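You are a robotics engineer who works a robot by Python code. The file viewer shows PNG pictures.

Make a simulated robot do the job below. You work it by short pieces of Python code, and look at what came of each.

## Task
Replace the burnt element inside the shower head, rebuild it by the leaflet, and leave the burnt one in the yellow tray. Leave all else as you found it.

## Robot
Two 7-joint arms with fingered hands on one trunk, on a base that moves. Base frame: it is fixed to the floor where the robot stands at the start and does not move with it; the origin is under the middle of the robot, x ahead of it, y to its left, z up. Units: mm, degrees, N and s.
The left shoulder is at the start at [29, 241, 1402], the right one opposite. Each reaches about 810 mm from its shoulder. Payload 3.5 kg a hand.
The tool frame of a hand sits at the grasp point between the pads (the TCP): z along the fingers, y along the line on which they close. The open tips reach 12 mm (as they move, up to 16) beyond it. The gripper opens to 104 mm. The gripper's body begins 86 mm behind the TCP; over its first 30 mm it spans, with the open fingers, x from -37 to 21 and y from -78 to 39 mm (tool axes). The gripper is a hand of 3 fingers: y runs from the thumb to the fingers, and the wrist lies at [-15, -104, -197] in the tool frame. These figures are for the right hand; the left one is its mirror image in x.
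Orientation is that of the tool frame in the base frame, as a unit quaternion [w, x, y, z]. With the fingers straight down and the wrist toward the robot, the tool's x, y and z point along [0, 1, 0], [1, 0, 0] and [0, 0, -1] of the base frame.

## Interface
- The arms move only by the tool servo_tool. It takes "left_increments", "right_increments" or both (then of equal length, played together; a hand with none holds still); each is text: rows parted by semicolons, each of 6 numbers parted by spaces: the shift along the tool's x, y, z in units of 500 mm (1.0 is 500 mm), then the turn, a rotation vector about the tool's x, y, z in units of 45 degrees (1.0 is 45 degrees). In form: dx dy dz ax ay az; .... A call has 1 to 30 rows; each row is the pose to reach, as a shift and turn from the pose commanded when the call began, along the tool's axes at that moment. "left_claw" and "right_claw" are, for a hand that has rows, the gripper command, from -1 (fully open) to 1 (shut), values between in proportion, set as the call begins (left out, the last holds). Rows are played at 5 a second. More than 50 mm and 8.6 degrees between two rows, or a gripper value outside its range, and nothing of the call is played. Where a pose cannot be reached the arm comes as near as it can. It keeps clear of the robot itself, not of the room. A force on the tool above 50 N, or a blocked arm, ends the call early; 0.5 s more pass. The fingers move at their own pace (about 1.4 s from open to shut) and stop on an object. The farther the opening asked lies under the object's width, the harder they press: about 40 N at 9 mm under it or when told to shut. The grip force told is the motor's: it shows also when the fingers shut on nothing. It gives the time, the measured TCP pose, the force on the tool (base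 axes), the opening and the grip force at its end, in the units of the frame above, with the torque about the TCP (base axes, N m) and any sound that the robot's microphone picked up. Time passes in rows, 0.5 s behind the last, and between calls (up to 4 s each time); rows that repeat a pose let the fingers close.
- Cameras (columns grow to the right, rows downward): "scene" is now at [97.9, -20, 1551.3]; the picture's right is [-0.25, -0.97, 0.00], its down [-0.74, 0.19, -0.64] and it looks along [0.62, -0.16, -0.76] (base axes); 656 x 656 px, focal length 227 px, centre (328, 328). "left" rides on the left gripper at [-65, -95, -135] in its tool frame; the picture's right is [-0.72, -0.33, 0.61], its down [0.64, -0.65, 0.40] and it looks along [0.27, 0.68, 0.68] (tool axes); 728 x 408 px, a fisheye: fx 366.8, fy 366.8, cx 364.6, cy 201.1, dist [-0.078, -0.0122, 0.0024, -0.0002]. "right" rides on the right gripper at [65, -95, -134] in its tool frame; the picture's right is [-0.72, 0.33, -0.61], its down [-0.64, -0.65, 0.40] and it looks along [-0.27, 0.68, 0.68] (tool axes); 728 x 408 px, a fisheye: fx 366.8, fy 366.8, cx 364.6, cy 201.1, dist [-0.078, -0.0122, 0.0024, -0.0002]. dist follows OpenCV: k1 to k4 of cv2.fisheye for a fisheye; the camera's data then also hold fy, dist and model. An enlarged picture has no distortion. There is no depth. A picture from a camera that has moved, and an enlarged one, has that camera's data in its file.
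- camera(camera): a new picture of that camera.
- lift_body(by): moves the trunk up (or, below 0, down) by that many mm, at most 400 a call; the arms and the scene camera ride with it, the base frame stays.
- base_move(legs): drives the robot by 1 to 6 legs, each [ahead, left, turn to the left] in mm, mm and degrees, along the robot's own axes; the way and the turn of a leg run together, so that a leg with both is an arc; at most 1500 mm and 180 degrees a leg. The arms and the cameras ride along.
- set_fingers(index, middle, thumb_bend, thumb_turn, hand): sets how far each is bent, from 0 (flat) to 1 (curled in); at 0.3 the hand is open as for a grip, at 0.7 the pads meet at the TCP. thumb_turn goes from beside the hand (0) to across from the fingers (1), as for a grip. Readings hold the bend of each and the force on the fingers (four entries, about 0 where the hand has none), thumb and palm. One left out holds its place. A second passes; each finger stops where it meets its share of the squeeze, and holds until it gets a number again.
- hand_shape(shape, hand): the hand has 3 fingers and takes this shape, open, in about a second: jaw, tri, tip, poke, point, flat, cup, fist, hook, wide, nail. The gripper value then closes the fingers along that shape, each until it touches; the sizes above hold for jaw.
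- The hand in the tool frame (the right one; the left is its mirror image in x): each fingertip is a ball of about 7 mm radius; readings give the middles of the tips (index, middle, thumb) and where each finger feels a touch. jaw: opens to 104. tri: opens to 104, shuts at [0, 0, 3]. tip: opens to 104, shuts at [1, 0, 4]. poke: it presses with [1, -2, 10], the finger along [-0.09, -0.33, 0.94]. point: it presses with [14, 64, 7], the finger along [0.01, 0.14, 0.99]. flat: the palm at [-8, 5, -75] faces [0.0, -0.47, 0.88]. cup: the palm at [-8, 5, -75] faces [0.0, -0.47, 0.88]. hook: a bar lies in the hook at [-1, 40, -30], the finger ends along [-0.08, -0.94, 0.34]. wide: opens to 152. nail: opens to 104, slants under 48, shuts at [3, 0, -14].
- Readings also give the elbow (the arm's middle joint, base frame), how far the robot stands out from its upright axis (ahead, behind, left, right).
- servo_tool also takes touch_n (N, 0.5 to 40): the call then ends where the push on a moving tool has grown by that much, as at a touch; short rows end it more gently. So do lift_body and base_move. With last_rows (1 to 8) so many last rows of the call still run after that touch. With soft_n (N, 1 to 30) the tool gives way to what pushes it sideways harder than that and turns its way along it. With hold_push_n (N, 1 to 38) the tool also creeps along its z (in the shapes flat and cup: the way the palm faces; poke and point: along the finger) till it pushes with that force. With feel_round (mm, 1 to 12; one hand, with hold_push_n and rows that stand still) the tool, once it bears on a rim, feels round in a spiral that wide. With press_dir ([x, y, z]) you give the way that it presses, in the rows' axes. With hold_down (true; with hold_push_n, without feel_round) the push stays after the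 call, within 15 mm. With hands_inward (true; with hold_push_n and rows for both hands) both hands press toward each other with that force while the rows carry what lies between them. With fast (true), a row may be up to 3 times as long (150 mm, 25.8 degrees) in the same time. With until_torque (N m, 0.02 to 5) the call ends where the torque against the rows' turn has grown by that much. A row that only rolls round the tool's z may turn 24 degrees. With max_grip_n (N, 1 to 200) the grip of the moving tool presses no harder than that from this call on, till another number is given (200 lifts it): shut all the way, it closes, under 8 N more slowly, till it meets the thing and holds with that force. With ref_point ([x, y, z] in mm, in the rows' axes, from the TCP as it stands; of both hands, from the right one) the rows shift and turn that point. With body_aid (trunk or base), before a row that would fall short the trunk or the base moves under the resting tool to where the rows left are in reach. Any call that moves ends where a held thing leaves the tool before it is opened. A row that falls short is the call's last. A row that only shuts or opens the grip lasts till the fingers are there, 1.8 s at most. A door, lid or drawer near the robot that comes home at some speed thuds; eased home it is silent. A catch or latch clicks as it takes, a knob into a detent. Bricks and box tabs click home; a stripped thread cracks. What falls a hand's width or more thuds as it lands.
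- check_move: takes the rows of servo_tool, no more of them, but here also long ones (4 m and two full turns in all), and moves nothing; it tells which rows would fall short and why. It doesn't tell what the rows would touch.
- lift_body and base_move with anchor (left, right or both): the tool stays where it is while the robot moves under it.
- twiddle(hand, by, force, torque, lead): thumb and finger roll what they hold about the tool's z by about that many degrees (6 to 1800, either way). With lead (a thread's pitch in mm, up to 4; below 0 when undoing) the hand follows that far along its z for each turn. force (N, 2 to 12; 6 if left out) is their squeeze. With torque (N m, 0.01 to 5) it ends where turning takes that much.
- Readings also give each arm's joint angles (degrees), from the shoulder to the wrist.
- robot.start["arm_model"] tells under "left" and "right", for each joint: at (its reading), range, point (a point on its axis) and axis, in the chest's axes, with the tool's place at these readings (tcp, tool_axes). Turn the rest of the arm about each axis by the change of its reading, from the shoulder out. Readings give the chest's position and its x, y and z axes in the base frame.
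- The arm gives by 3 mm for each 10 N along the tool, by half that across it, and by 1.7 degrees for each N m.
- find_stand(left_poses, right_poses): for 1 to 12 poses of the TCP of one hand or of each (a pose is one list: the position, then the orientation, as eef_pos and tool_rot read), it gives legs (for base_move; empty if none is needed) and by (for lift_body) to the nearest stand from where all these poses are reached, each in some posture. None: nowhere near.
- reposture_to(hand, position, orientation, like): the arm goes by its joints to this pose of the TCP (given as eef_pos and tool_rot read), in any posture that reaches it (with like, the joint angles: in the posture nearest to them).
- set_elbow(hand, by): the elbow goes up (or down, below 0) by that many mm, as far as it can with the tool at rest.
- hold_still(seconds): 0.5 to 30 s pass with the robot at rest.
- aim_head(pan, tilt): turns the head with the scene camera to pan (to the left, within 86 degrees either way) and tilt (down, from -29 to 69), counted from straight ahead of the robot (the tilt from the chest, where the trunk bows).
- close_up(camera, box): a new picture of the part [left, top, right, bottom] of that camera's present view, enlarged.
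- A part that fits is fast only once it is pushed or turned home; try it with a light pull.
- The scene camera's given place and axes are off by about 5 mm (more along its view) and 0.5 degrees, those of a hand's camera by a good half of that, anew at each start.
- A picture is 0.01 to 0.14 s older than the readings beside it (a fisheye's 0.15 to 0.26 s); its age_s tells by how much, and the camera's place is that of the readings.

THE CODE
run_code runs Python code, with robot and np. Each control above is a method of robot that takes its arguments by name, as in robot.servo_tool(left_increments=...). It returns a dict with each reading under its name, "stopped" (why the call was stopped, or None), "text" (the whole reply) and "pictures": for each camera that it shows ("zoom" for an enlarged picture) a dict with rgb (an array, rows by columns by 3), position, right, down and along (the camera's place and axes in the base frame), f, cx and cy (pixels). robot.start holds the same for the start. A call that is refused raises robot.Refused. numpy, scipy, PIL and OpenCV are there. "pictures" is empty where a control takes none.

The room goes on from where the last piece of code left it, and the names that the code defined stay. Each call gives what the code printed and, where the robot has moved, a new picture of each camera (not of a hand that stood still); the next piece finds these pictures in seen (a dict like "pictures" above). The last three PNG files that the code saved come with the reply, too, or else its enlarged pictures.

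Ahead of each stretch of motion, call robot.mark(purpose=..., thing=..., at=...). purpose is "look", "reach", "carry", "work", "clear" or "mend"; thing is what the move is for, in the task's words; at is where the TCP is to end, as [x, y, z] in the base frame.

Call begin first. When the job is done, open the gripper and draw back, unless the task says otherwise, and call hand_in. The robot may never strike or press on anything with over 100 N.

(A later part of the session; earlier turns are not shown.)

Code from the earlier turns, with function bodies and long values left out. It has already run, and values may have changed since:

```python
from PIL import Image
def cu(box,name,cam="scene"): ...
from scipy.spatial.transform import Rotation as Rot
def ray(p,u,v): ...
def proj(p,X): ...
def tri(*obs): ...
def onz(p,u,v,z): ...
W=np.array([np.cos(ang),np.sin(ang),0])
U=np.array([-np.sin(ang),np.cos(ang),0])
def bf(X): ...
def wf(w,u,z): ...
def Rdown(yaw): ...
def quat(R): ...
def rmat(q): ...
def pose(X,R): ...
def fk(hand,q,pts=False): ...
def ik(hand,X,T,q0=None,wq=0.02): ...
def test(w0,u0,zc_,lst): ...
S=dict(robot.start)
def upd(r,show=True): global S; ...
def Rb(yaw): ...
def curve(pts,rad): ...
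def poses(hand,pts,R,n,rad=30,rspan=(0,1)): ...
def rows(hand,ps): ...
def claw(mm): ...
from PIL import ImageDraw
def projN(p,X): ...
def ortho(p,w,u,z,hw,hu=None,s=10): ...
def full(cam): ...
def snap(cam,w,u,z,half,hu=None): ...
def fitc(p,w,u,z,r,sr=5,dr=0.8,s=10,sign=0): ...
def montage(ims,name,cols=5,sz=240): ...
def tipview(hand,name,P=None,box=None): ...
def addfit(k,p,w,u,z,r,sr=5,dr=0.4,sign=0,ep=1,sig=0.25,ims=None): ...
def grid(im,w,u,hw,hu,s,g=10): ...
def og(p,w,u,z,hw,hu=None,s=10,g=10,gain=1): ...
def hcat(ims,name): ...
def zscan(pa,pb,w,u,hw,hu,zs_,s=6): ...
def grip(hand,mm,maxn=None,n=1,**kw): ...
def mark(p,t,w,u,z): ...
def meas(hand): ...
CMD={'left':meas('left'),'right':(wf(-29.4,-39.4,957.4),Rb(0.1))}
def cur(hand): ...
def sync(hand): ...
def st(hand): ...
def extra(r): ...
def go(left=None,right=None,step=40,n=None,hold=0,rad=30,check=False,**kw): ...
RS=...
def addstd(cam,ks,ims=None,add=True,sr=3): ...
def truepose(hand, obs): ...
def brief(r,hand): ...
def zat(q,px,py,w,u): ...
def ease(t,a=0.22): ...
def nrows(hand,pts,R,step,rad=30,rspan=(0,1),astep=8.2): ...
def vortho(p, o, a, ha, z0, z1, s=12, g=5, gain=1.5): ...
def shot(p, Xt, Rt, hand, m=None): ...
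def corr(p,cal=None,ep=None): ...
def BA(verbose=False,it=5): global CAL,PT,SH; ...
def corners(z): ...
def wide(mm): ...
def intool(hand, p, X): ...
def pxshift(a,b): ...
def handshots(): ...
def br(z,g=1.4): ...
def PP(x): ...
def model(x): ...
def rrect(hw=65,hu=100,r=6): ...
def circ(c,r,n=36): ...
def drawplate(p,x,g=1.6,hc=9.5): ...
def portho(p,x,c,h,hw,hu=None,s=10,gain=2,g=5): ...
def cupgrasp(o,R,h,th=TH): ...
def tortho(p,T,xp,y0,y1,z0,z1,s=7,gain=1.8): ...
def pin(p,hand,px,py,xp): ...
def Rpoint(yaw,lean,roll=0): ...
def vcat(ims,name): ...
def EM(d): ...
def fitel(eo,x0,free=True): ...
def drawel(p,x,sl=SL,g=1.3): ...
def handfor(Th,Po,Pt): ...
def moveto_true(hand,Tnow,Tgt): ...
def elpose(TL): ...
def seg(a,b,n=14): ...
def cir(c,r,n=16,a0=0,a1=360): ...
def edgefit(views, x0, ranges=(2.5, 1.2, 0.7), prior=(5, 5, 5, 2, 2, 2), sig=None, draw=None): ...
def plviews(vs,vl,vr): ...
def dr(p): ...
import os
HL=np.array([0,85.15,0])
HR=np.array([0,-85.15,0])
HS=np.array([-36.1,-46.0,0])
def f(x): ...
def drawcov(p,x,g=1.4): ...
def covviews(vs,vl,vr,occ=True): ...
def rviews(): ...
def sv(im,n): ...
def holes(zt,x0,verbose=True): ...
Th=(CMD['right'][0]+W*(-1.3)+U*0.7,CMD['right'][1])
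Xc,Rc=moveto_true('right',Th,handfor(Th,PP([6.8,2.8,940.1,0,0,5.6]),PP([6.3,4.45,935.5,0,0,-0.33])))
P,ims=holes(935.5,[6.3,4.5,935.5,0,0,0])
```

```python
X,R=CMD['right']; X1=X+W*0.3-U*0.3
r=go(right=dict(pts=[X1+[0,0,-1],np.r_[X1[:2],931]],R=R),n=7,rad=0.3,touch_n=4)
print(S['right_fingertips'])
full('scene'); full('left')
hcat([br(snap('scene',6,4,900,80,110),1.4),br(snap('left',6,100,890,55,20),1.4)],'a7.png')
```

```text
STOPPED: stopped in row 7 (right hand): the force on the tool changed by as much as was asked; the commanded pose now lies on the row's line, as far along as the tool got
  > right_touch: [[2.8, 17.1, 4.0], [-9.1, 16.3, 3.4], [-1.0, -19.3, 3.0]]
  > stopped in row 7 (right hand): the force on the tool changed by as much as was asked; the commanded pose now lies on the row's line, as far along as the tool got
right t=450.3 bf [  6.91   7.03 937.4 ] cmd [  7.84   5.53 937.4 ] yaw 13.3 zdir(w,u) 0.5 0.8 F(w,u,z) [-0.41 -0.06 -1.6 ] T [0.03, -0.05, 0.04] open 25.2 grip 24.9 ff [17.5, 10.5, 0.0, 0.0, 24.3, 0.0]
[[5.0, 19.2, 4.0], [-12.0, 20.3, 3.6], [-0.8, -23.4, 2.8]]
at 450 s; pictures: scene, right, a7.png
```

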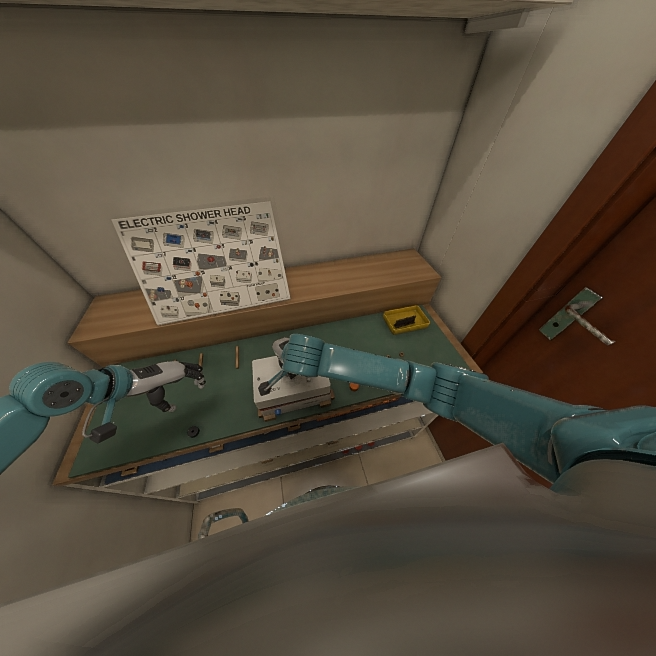

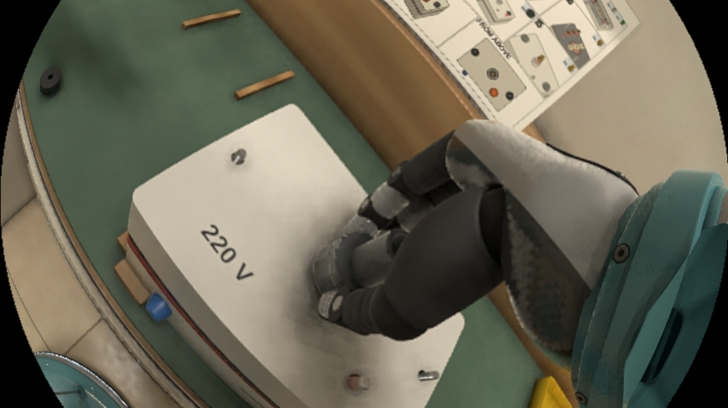

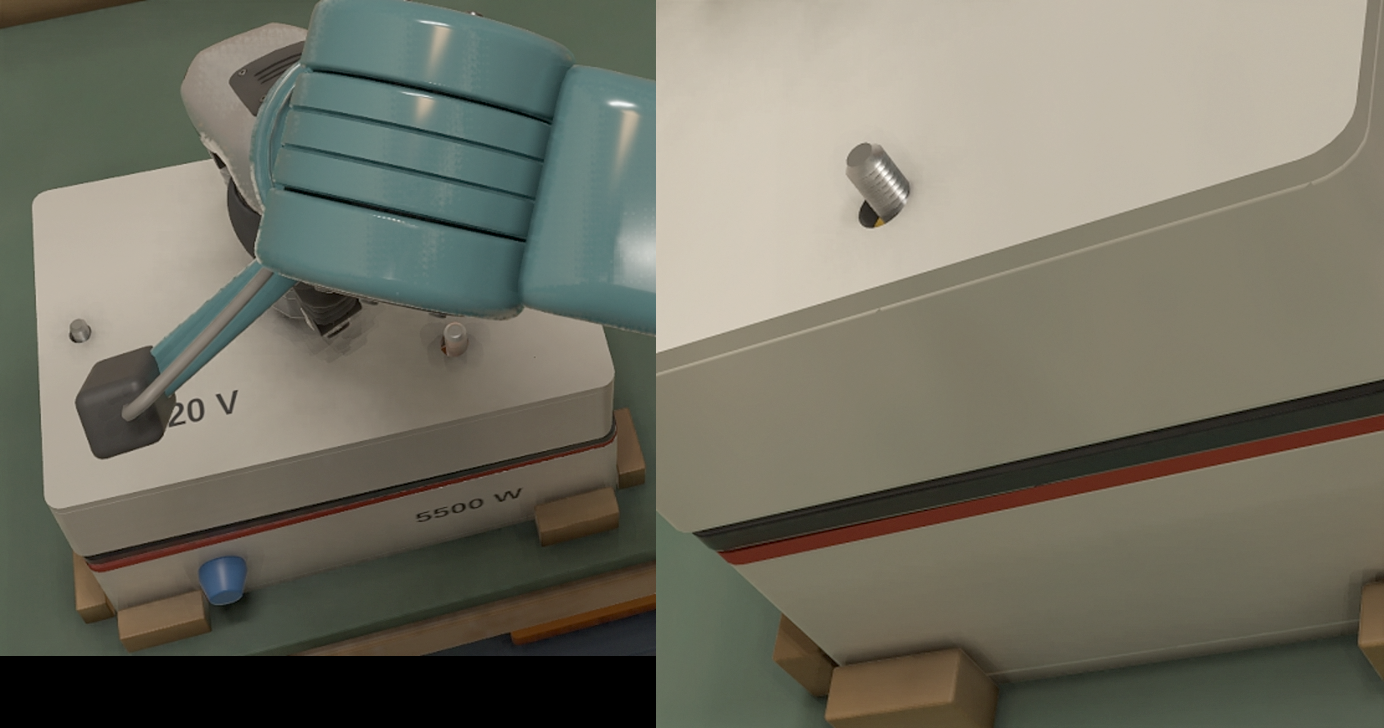

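```python
X,R=CMD['right']
r=go(right=dict(pts=[X+[0,0,-2.8]],R=R),n=2)
mark('clear','cover',0,0,990)
r=grip('right',58)
full('scene'); full('left')
hcat([br(snap('scene',6,4,900,80,110),1.4),br(snap('left',6,100,890,55,20),1.4)],'a7.png')
```

```text
> right_touch: [[1.8, 16.9, 4.5], [-8.7, 16.8, 4.4], [-1.3, -18.9, 3.2]]
right t=450.8 bf [  7.06   7.2  936.9 ] cmd [  7.84   5.53 934.6 ] yaw 13.2 zdir(w,u) 0.7 0.7 F(w,u,z) [-0.33 -2.31  3.2 ] T [-0.01, -0.05, 0.03] open 25.2 grip 24.7 ff [17.8, 11.1, 0.0, 0.1, 24.7, 0.1]
right t=452.6 bf [  7.06   7.2  937.2 ] cmd [  7.84   5.53 934.6 ] yaw 13.3 zdir(w,u) 0.5 0.7 F(w,u,z) [0.44 0.51 1.  ] T [-0.02, 0.01, -0.02] open 58.6 grip 0.1 ff [0.0, 0.1, 0.0, 0.0, 0.0, 0.0]
  tips [[6.0, 35.9, 4.0], [-10.6, 35.9, 4.1], [0.4, -37.4, 2.4]]
at 453 s; pictures: scene, right, a7.png
```

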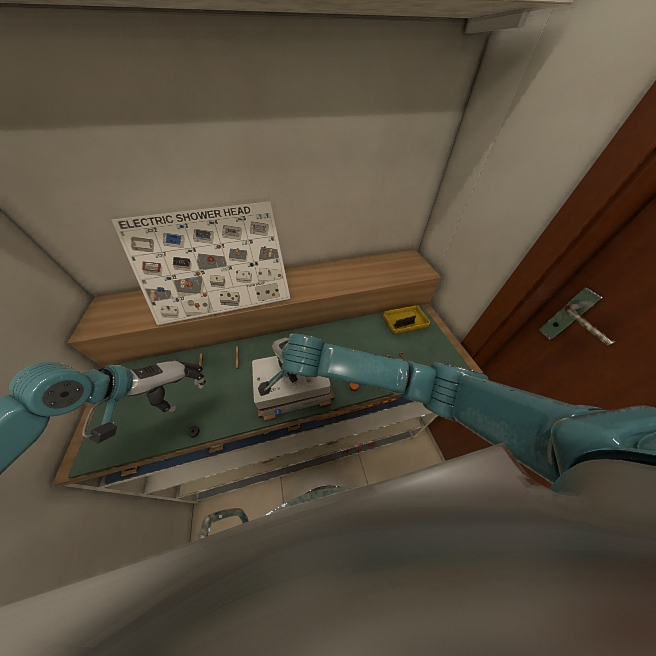

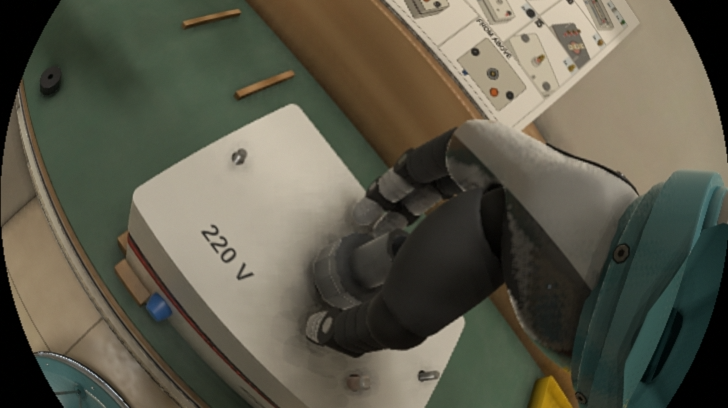

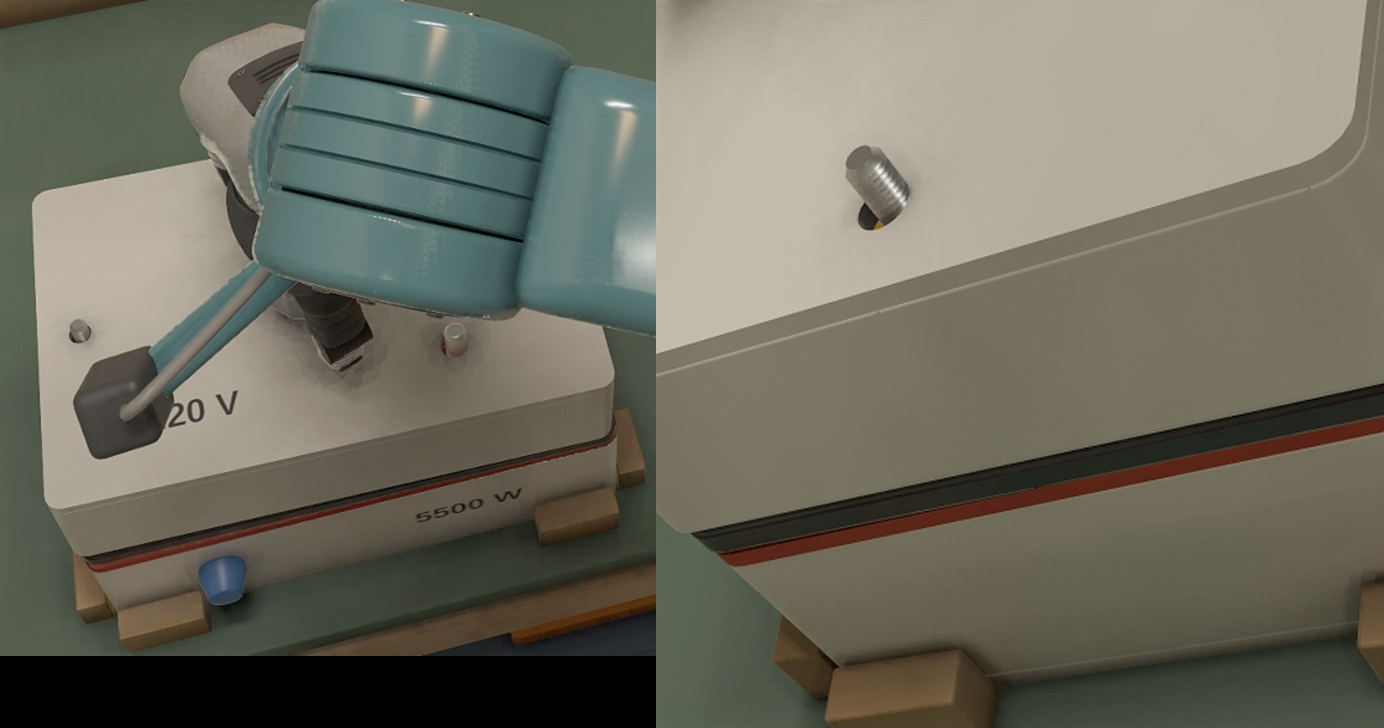

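```python
full('right')
ims=[]
for cam,k in (('left','studL'),('scene','studL'),('right','studL'),('right','studR')):
    try:
        w,u,z=PT[k]; q=corr(snap(cam,w,u,z-5,16)); X,rr,I=fitc(q,w,u,z,1.97,3,0.1,sign=0); print(cam,k,X-PT[k],rr); ims.append((cam+k,I))
    except Exception as e: print(cam,k,e)
montage(ims,'m4.png',cols=6)
vs=snap('scene',6,4,900,80,110); vl=snap('left',6,100,890,55,20)
V=[(corr(vs),seg([-55,100,0],[55,100,0])+seg([-65,-90,0],[-65,90,0],24)+seg([65,50,0],[65,92,0],8)+seg([-55,-100,0],[-25,-100,0],6),0.2),
   (corr(vl),seg([-55,100,0],[45,100,0])+seg([-65,70,0],[-65,92,0],5),0.7)]
xc4,im=edgefit(V,np.array([6.3,4.5,915,0,0,-0.3]),ranges=(3,1.5,0.8))
hcat(im,'a8.png')
a=snap('left',6,104,872,12,5); Image.fromarray(a['rgb']).save('a9.png')
```

```text
left studL [ 0.01 -2.5   0.  ] 1.9762570155121424
scene studL [0.01 0.05 0.  ] 1.9957791610228282
right studL [-0.37 -0.59  0.  ] 1.9762767951066216
right studR [-0.28 -0.19  0.  ] 1.9687324266047252
pose [  6.07   5.24 918.49   1.13  -0.11  -0.67] cam [ 0.  -0.   0.  -0.2  0.1 -3.2] inl 63 63
at 453 s; pictures: m4.png, a8.png, a9.png
```

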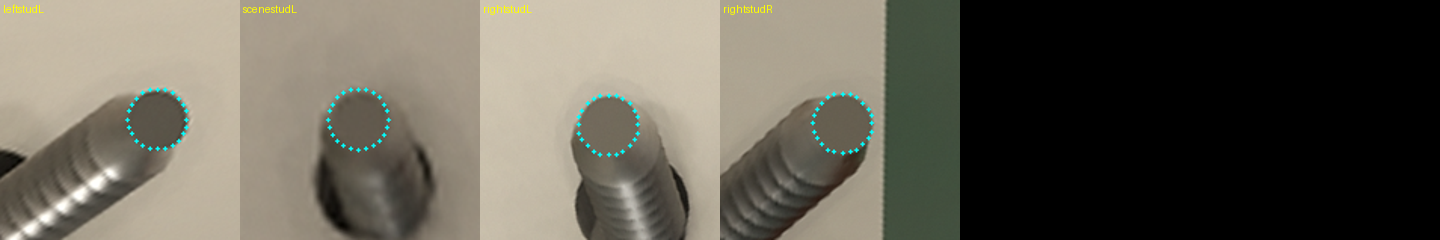

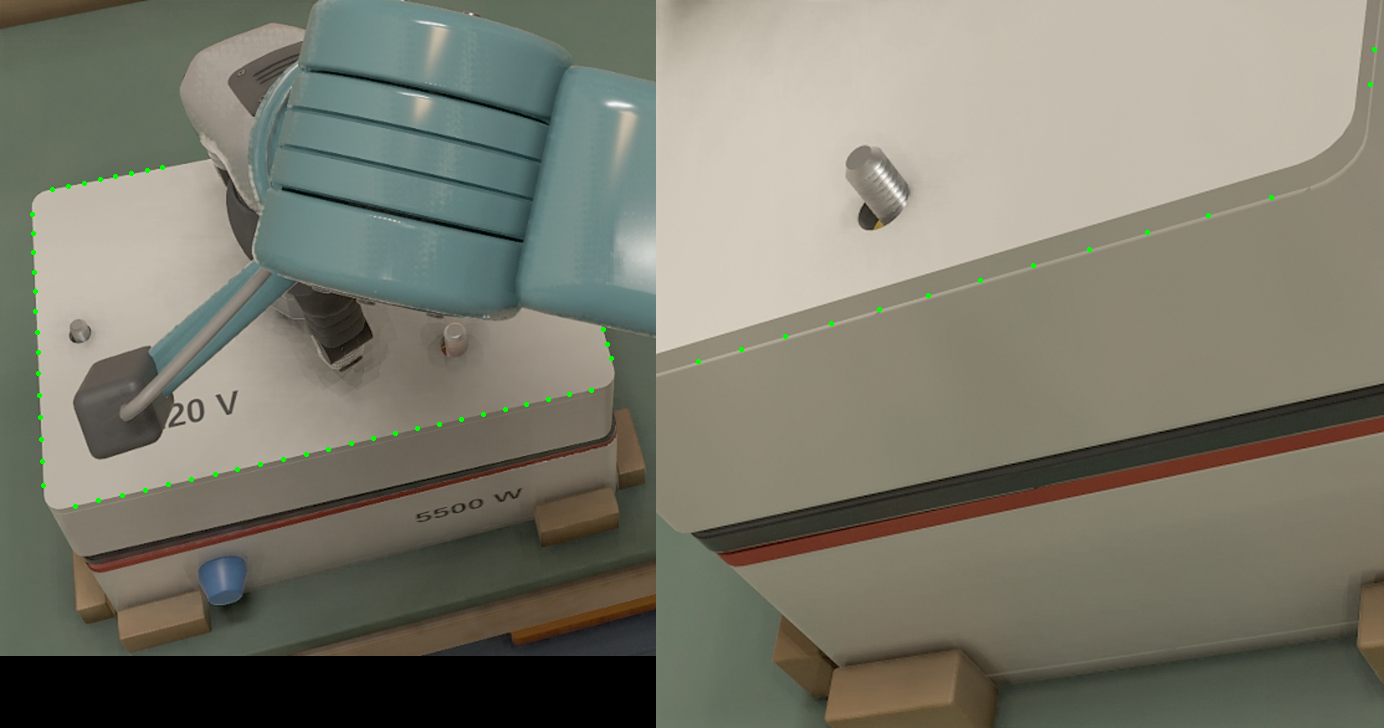

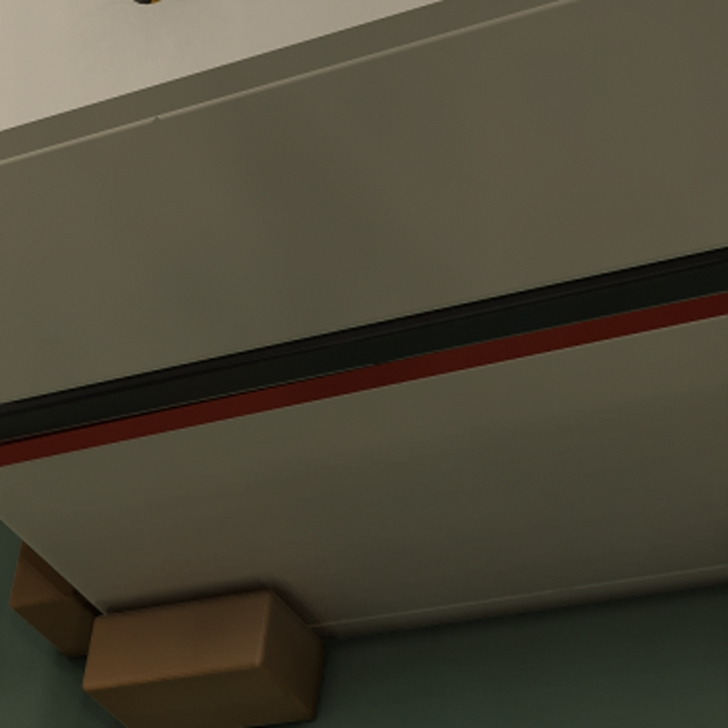

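```python
def tied(cam,k,half=16,dz=-6):
    w,u,z=PT[k]; q=corr(snap(cam,w,u,z+dz,half)); X,rr,I=fitc(q,w,u,z,1.97,3.5,0.1,sign=0)
    q['position']=q['position']+wf(*PT[k])-wf(*X); q['cam']='none'; return q
QS={ (c,k):tied(c,k) for c,k in (('left','studL'),('scene','studL'),('right','studL'),('right','studR'))}
ims=[]
for (c,k),q in QS.items():
    w,u,z=PT[k]; im=og(q,w,u,914,12,12,20,2,1.3); I=Image.fromarray(im) if isinstance(im,np.ndarray) else im
    d=ImageDraw.Draw(I); d.ellipse([240-80,240-80,240+80,240+80],outline=(255,0,0)); ims.append(I)
    v=wf(w,u,914)-q['position']; print(c,k,'slope',np.array([v@W,v@U])/-v[2])
hcat(ims,'a10.png')
import glob; fs=sorted(glob.glob('*.png'),key=os.path.getmtime); print(len(fs),fs[:150])
```

```text
left studL slope [ 0.74 -1.06]
scene studL slope [0.59 0.19]
right studL slope [0.7  0.25]
right studR slope [ 0.69 -0.79]
23 ['c.png', 'b.png', 'a.png', 'a1.png', 'b1.png', 'c1.png', 'a2.png', 'b2.png', 'g1.png', 'm1.png', 'a3.png', 'm2.png', 'a4.png', 'a5.png', 'o1.png', 'o2.png', 'm3.png', 'a6.png', 'a7.png', 'm4.png', 'a8.png', 'a9.png', 'a10.png']
at 453 s; pictures: a10.png
```

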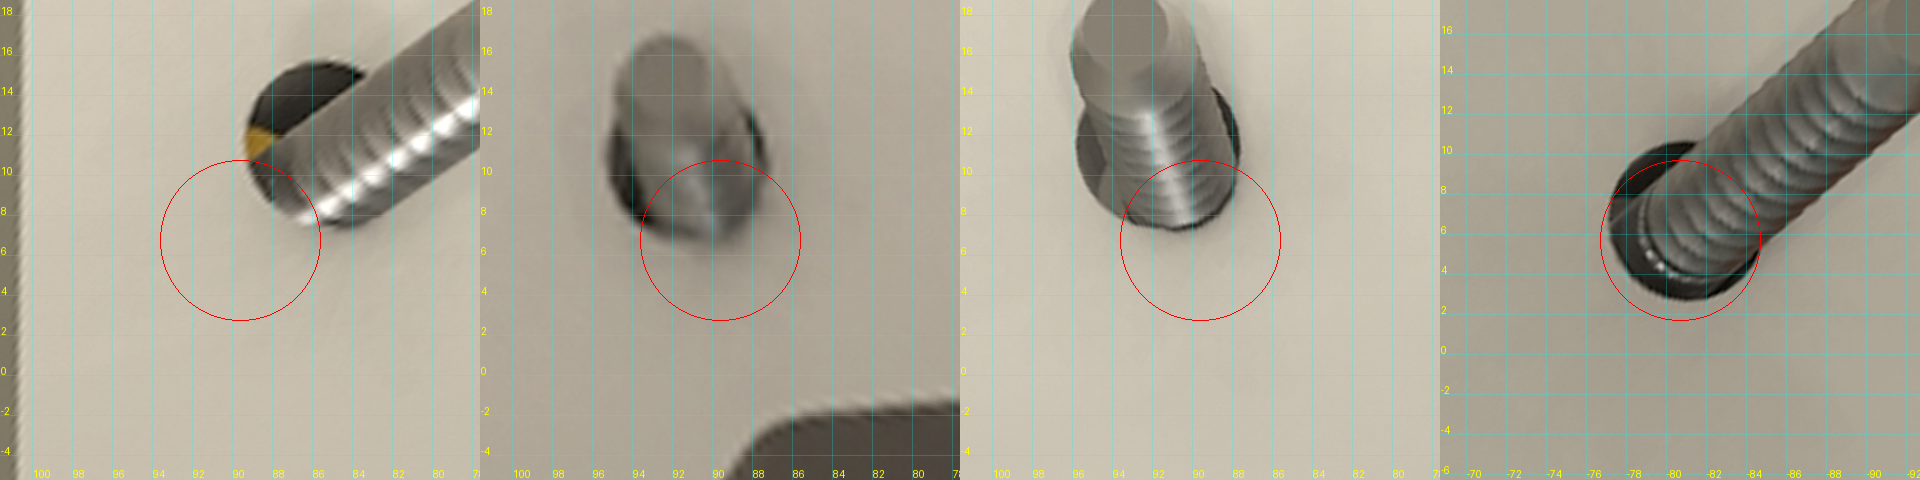

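```python
mark('mend','cover',7.2,4.6,932.6)
r=grip('right',0,18)
X,R=CMD['right']
R1=Rot.from_rotvec(np.radians(-1.0*W+np.array([0,0,0.45]))).as_matrix()@R
r=go(right=dict(pts=[X+W*-0.7+U*-1.1+[0,0,0.3],X+W*-0.7+U*-1.1+[0,0,-2.2]],R=R1),n=4,rad=0.1,touch_n=8)
full('scene'); full('left'); full('right')
def holeview(name):
    ims=[]
    for c,k in (('left','studL'),('scene','studL'),('right','studL'),('right','studR')):
        try: q=tied(c,k)
        except Exception as e: print(c,k,'x'); continue
        w,u,z=PT[k]; im=og(q,w,u,915,12,12,20,2,1.3); I=Image.fromarray(im) if isinstance(im,np.ndarray) else im
        d=ImageDraw.Draw(I); d.ellipse([240-80,240-80,240+80,240+80],outline=(255,0,0)); ims.append(I)
    hcat(ims,name)
holeview('a10.png'); br(snap('left',6,100,890,55,20),1.4).save('a9.png')
```

```text
> right_touch: [[4.0, 16.0, 3.7], [-9.3, 16.9, 4.0], [0.9, -19.3, 3.6]]
right t=455.0 bf [  7.44   7.58 938.  ] cmd [  7.84   5.53 934.6 ] yaw 13.3 zdir(w,u) 0.5 0.7 F(w,u,z) [-1.23  0.35  0.3 ] T [0.0, -0.03, 0.08] open 29.0 grip 18.0 ff [10.0, 5.7, 0.0, 0.0, 17.3, 0.0]
  tips [[5.6, 19.3, 4.0], [-10.3, 20.6, 4.6], [0.0, -23.4, 3.0]]
  > right_touch: [[3.8, 15.5, 4.1], [-8.8, 16.7, 4.2], [-0.4, -19.0, 2.6]]
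right t=455.9 bf [  7.17   5.4  937.4 ] cmd [  7.14   4.43 932.4 ] yaw 13.4 zdir(w,u) 0.4 -0.2 F(w,u,z) [-0.59  0.62  2.9 ] T [-0.01, -0.06, 0.04] open 29.0 grip 18.1 ff [11.1, 6.0, 0.0, 0.0, 17.4, 0.1]
at 456 s; pictures: scene, right, a10.png, a9.png
```

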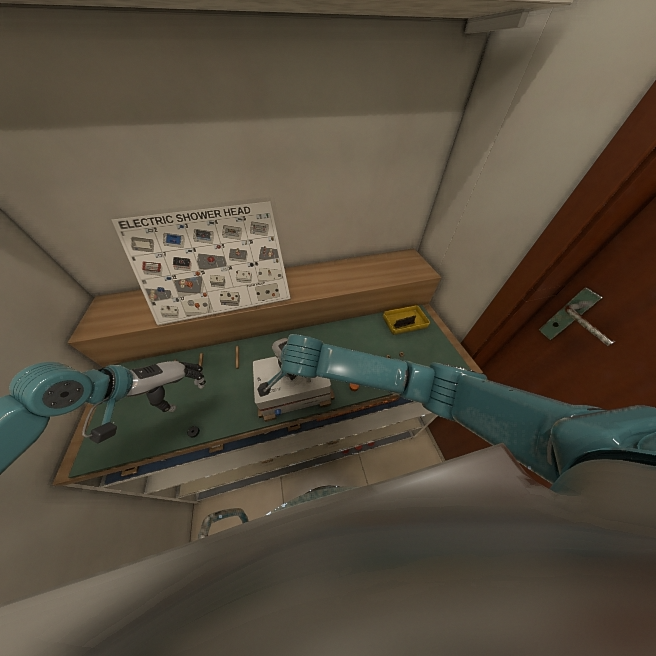

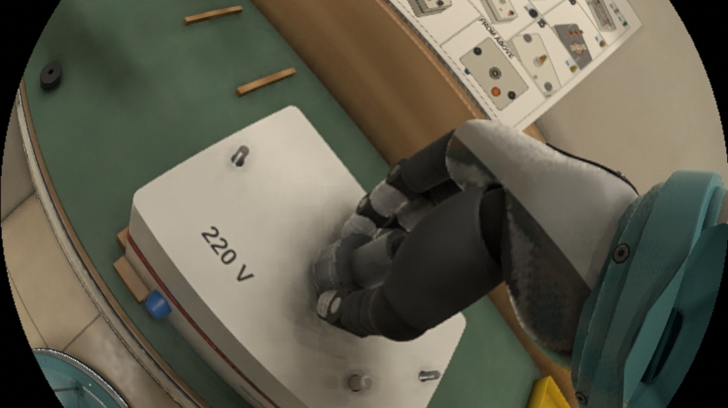

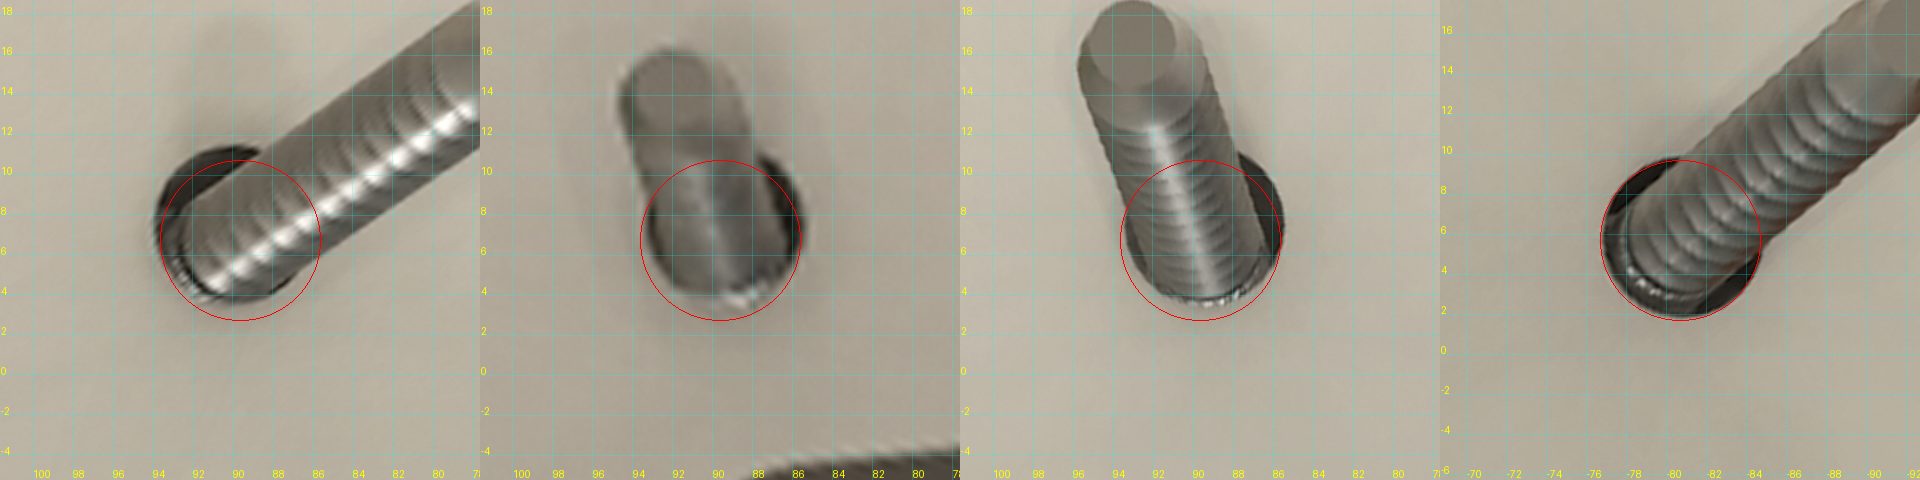

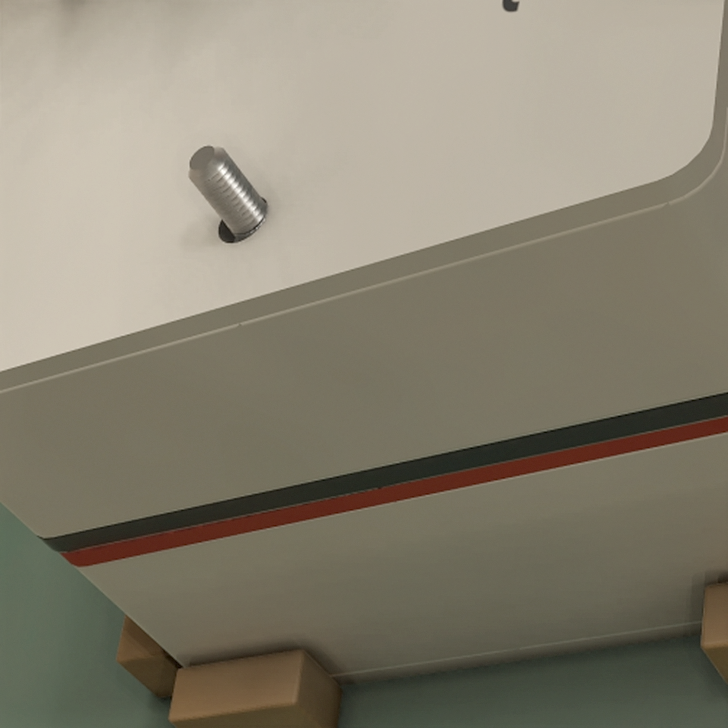

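```python
mark('clear','cover',0,-60,1000)
r=grip('right',58)
X,R=CMD['right']
r=go(right=dict(pts=[np.r_[X[:2],1003],wf(-10,-120,1003),wf(-33,-247,930),wf(-33,-247,900)],R=Rb(45),rspan=(0.25,0.95)),step=32,rad=22)
mark('reach','right black nut',-33,-247,827)
r=upd(robot.hand_shape(shape='tip',hand='right'))
full('scene'); full('right')
ims=[]
obsR=addstd('right',['r1','r2','r3'],ims,add=False,sr=5)
for cam in ('scene','right'):
    q=corr(snap(cam,-33,-247,828.5,24)); X,rr,I=fitc(q,-33,-247,828.5,3.3,6,0.3,sign=1); print(cam,X,rr); ims.append((cam,I))
q=corr(snap('scene',-52,290,828.5,24)); X,rr,I=fitc(q,-52,290,828.5,3.3,6,0.3,sign=1); print('left nut',X,rr); ims.append((cam,I))
montage(ims,'m4.png',cols=6); st('right')
```

```text
right t=457.9 bf [  6.02   6.33 933.7 ] cmd [  7.14   4.43 932.4 ] yaw 13.4 zdir(w,u) 0.3 -0.4 F(w,u,z) [-0.5  -0.86  0.5 ] T [0.01, -0.03, 0.01] open 57.0 grip 0.0 ff [0.1, 0.0, 0.1, 0.1, 0.1, 0.0]
  tips [[5.6, 37.4, 3.7], [-11.2, 35.7, 4.8], [-0.8, -36.4, 3.6]]
right t=461.2 bf [ -32.3  -246.53  901.7 ] cmd [ -33. -247.  900.] yaw 44.7 zdir(w,u) 0.3 -0.1 F(w,u,z) [ 0.67 -0.04 -0.3 ] T [0.0, 0.02, -0.02] open 57.0 grip 0.1 ff [0.0, 0.1, 0.0, 0.1, 0.1, 0.1]
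  right r1 [0.69 0.16 0.  ] 4.78
  right r2 [0.73 0.2  0.  ] 6.78
  right r3 [-2.74  4.61  0.  ] 3.91
scene [ -35.55 -245.46  828.5 ] 3.4083752922844113
right [ -34.96 -245.78  828.5 ] 3.3272461411411483
left nut [-50.89 290.78 828.5 ] 3.3902543186987986
right t=462.1 bf [ -33.7  -245.27  900.6 ] cmd [ -33. -247.  900.] yaw 44.7 zdir(w,u) 0.3 -0.1 F(w,u,z) [-0.05 -0.13  0.5 ] T [-0.01, 0.02, -0.04] open 91.6 grip 0.1 ff [0.1, 0.0, 0.0, 0.0, 0.0, 0.0]
at 465 s; pictures: scene, right, m4.png
```

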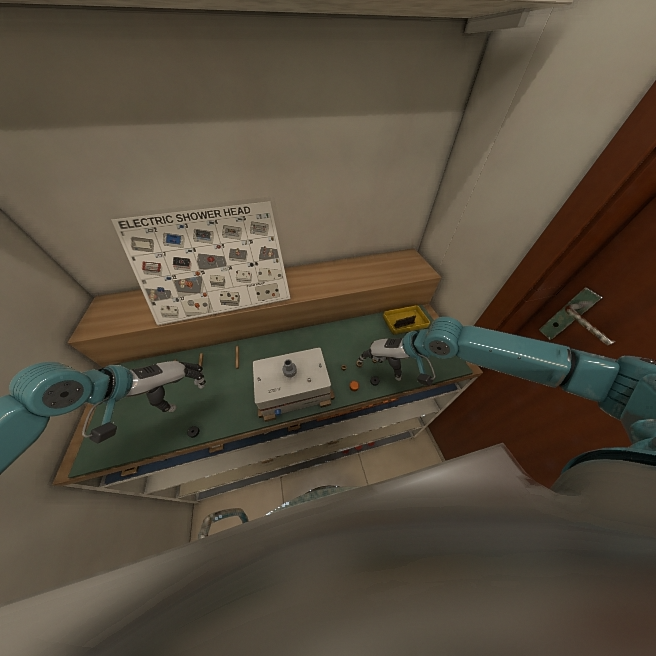

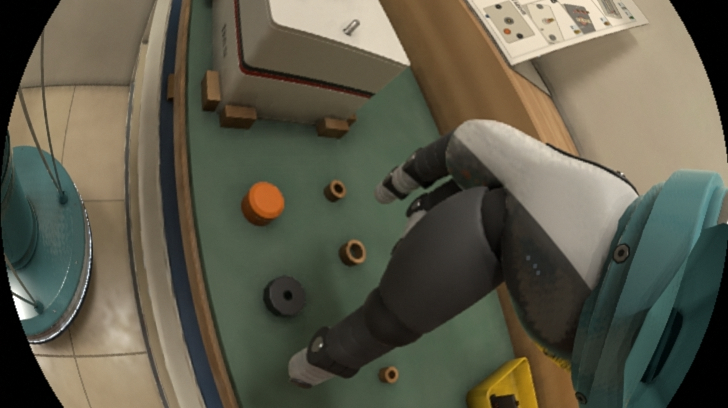

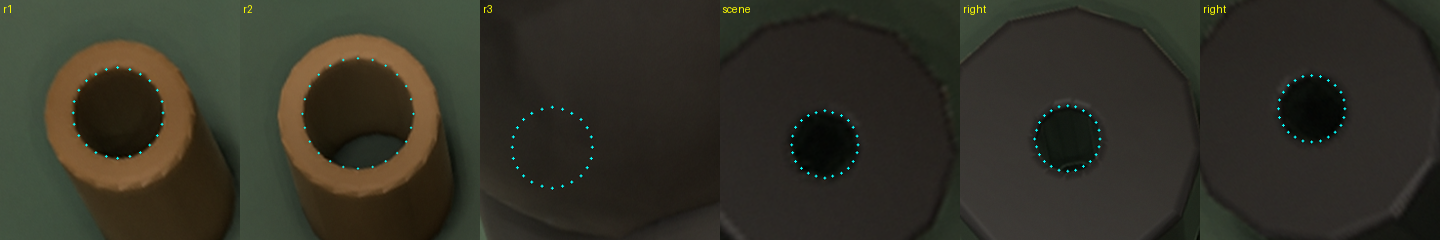

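```python
r=go(right=dict(pts=[wf(-34,-247.4,860),wf(-34,-247.4,826)],R=Rb(41),mm=42,rspan=(0,0.6)),n=6,rad=5)
full('right'); q=corr(snap('right',-35.6,-245.8,828.5,24)); X,rr,I=fitc(q,-35.6,-245.8,828.5,3.3,4,0.2,sign=1); print(X,rr, 'tool',meas('right')[1].T@(wf(*X)-meas('right')[0])); print(S['right_fingertips'])
br(snap('right',-35.6,-245.8,825,35),1.6).save('g1.png')
```

```text
right t=468.4 bf [ -35.55 -245.51  827.9 ] cmd [ -34.  -247.4  826. ] yaw 41.4 zdir(w,u) 0.2 -0.1 F(w,u,z) [ 0.   0.  -0.4] T [-0.04, 0.0, -0.02] open 40.6 grip 0.0 ff [0.1, 0.0, 0.0, 0.1, 0.1, 0.0]
[ -37.61 -246.29  828.5 ] 3.2679536790180768 tool [ 0.77 -2.06 -0.61]
[[-0.4, 26.9, 3.8], [-9.1, -4.6, -48.5], [0.4, -26.5, 2.9]]
at 468 s; pictures: scene, right, g1.png
```

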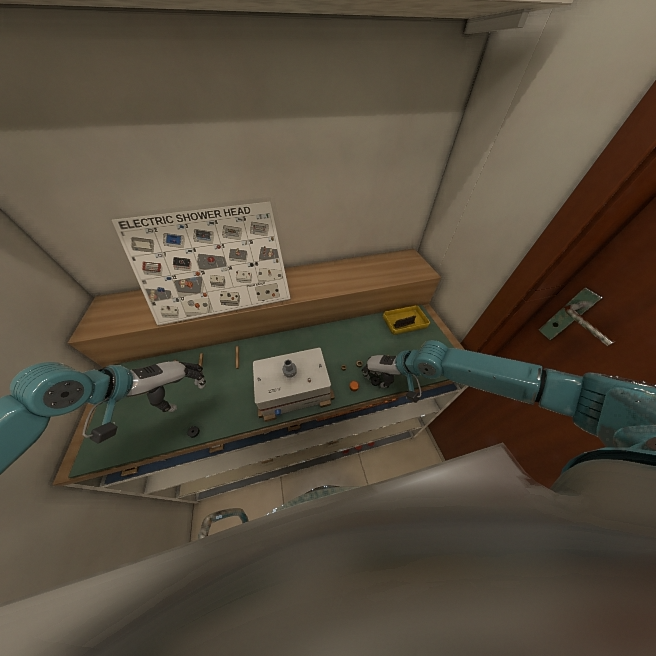

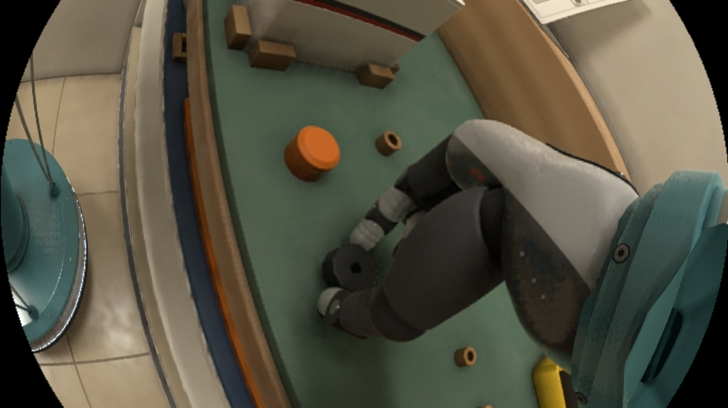

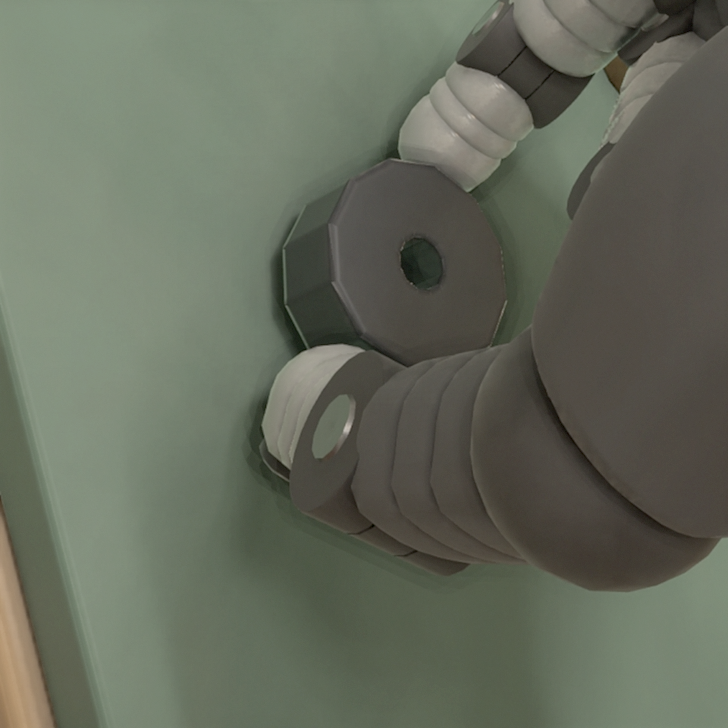

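```python
r=grip('right',0,15)
full('right'); NG0=snap('right',-35.6,-245.8,828.5,24); X,rr,I=fitc(corr(NG0),-35.6,-245.8,828.5,3.3,4,0.2,sign=1); print(X,rr,'tool',meas('right')[1].T@(wf(*X)-meas('right')[0]))
X0,R0=CMD['right']
path=dict(pts=[X0+[0,0,70],wf(-15,-170,965),wf(6.5,-81.7,965),wf(6.5,-81.7,948)],R=Rb(130),rspan=(0.1,0.9))
go(right=path,step=25,rad=25,check=True)
```

```text
> right_touch: [[0.5, 14.7, 3.8], -, [0.5, -13.5, 2.8]]
right t=470.1 bf [ -35.42 -245.57  828.  ] cmd [ -34.  -247.4  826. ] yaw 41.4 zdir(w,u) 0.2 -0.1 F(w,u,z) [ 0.62 -0.17 -0.6 ] T [-0.02, 0.03, -0.02] open 22.6 grip 14.6 ff [13.7, 0.0, 0.0, 0.0, 13.7, 0.0]
  tips [[0.6, 17.4, 3.9], [-8.6, -4.3, -52.2], [0.8, -18.7, 3.4]]
[ -36.83 -245.28  828.5 ] 3.2308550920118932 tool [ 1.15 -0.87 -0.51]
18 every row is in reach
right fingertips at the last pose, as now bent (base frame): [[659.0, -271.0, 945.0], [674.0, -289.0, 1002.0], [669.0, -305.0, 946.0]]
at 470 s; pictures: scene, right, 923_zoom.png
```

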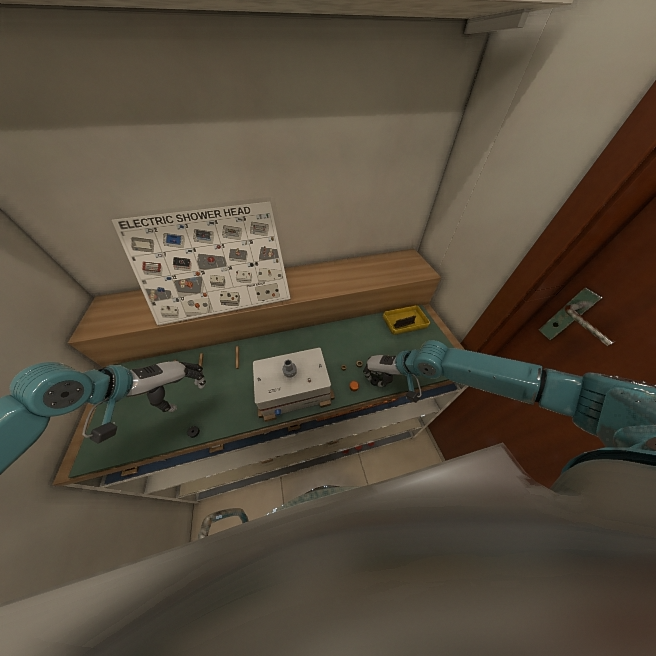

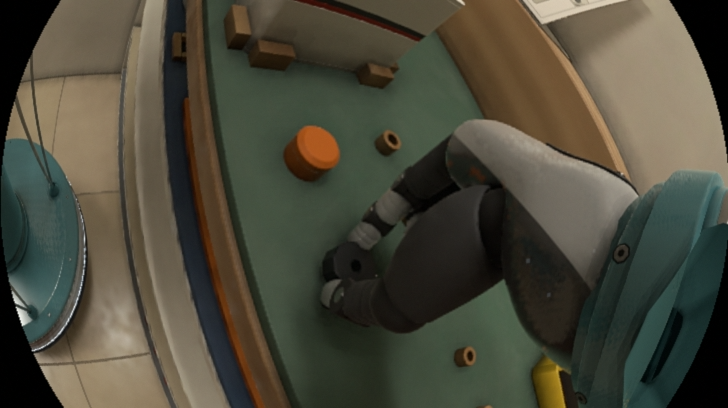

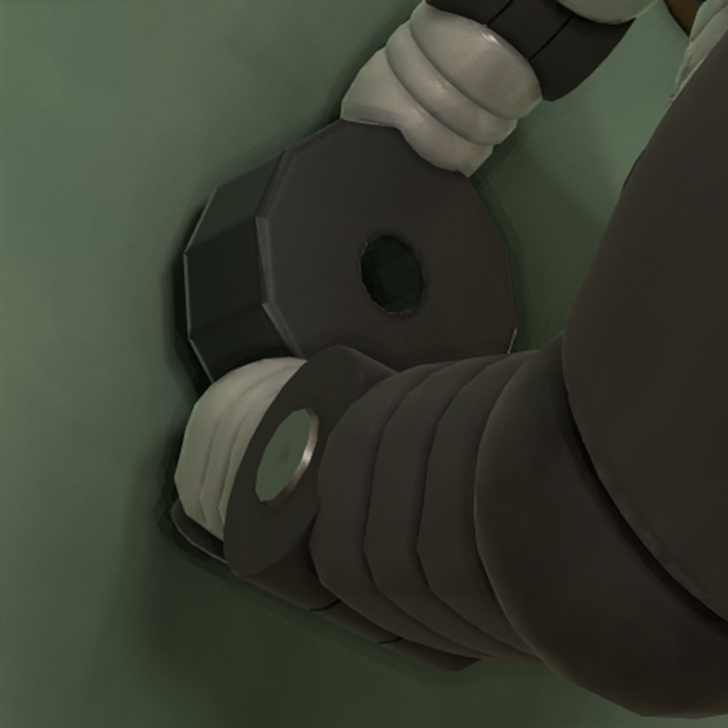

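```python
mark('carry','right black nut',6.5,-81.7,932)
r=go(right=path,step=25,rad=25)
print(S['right_fingertips'])
full('scene'); full('right'); full('left')
ims=[br(snap(c,5.7,-80.7,936,24),1.7).resize((640,640)) for c in ('scene','right')]
try: ims.append(br(snap('left',5.7,-80.7,936,24),1.7).resize((640,640)))
except Exception as e: print(e)
hcat(ims,'n1.png')
```

```text
> right_touch: [[0.2, 14.4, 4.1], -, [-0.2, -12.7, 2.8]]
right t=474.1 bf [  5.04 -80.55 948.8 ] cmd [  6.5 -81.7 948. ] yaw 130.1 zdir(w,u) 0.1 -0.2 F(w,u,z) [-0.4 -0.6 -0.6] T [0.02, -0.01, 0.01] open 22.8 grip 15.1 ff [13.6, 0.0, 0.1, 0.0, 13.6, 0.1]
[[0.6, 17.4, 3.9], [-8.5, -2.7, -58.3], [0.8, -18.7, 3.4]]
-8 is not a number from 0 to 408
at 474 s; pictures: scene, right, n1.png
```

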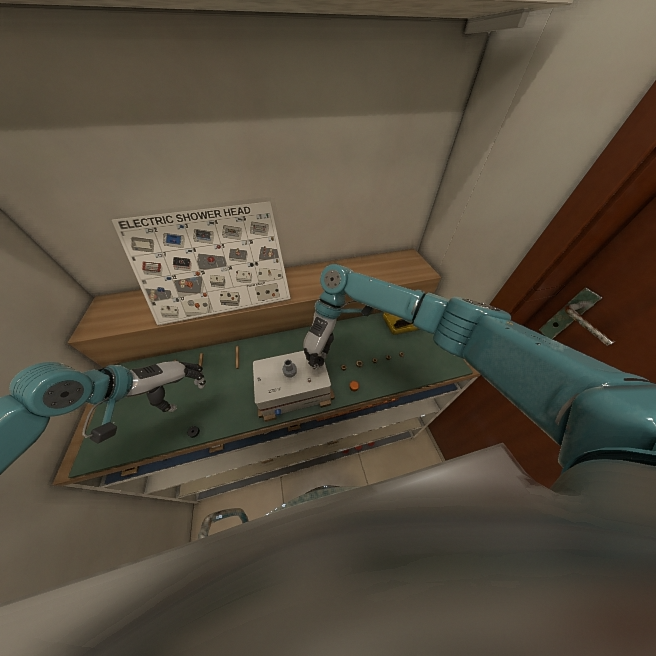

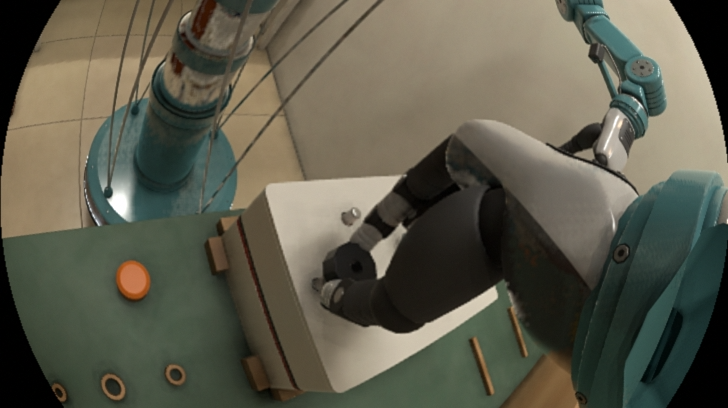

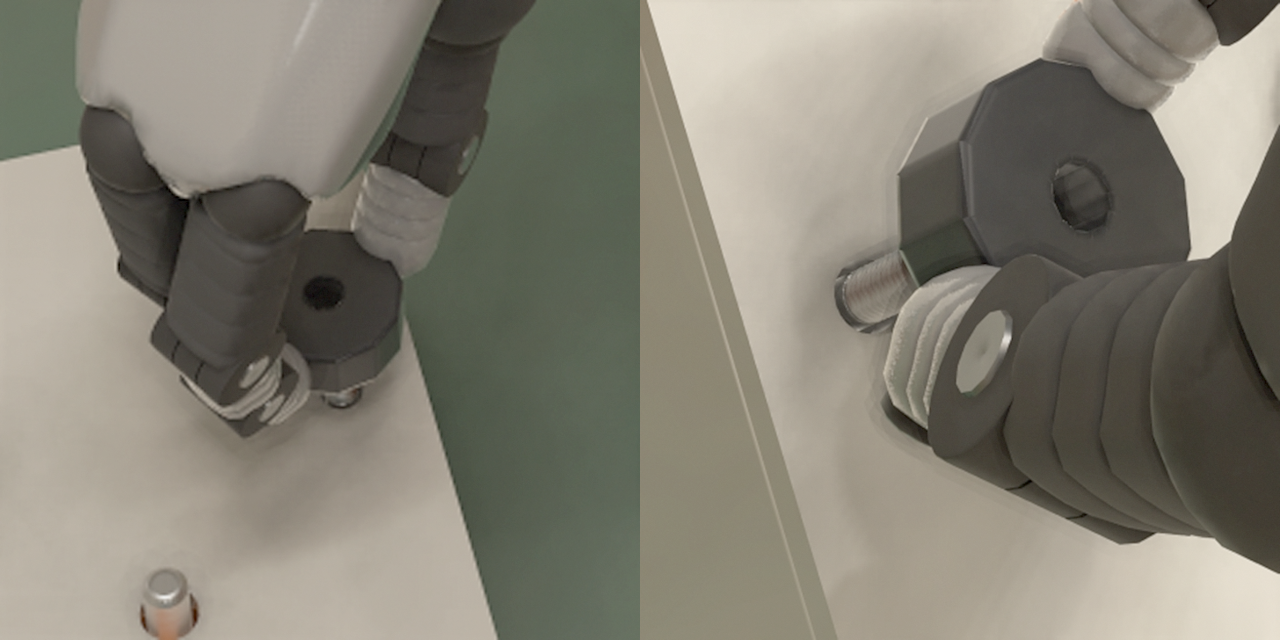

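```python
ims=[]
obsR=addstd('right',['r1','r2'],ims,add=False,sr=5)
# the cover's right hole round the stud, and the shaft top, as near marks
q=corr(snap('scene',-29.8,-41,926,16)); X,rr,I=fitc(q,-29.8,-41,926,2.9,3,0.3); print('shaft scene',X,rr); ims.append(('sh',I)); PT['shaft']=X.copy(); RS['shaft']=(2.9,0)
obsR+=addstd('right',['shaft'],ims,add=False,sr=4)
TRn=truepose('right',obsR)
def bore(cams,w,u,z,T=None,hand=None):
    ob=[]
    for c in cams:
        p=snap(c,w,u,z,20); q=shot(p,*T,hand) if c==hand else corr(p); X,rr,I=fitc(q,w,u,z,3.3,4,0.2,sign=1); uv=projN(q,wf(*X)); ob.append((q,uv[0],uv[1])); print(' ',c,X,round(rr,2)); ims.append((c,I))
    X,e=tri(*ob); print('bore',bf(X),e); return X
Xn=bore(['scene','right'],5,-81,949.5,TRn,'right')
montage(ims,'m4.png',cols=6)
q=shot(snap('right',5.7,-80.7,918,14),*TRn,'right'); im=og(q,5.7,-80.7,915,12,12,20,2,1.3); I=Image.fromarray(im) if isinstance(im,np.ndarray) else im
ImageDraw.Draw(I).ellipse([160,160,320,320],outline=(255,0,0)); I.save('n2.png')
```

```text
right r1 [-1.17 -1.07  0.  ] 4.76
  right r2 [-1.14 -0.46  0.  ] 6.71
shaft scene [-29.76 -41.28 926.  ] 2.9050366072062213
  right shaft [-0.64 -3.53  0.  ] 2.85
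  true [  6.33 -79.73 951.44] cmd [  6.5 -81.7 948. ] read [  5.04 -80.55 948.8 ] drot [-0.01  0.05 -0.1 ] cost 4.2
  scene [  5.78 -78.52 949.5 ] 3.43
  right [  5.24 -77.68 949.5 ] 3.66
bore [  5.31 -78.38 950.32] [0.0, 0.0]
at 474 s; pictures: m4.png, n2.png
```

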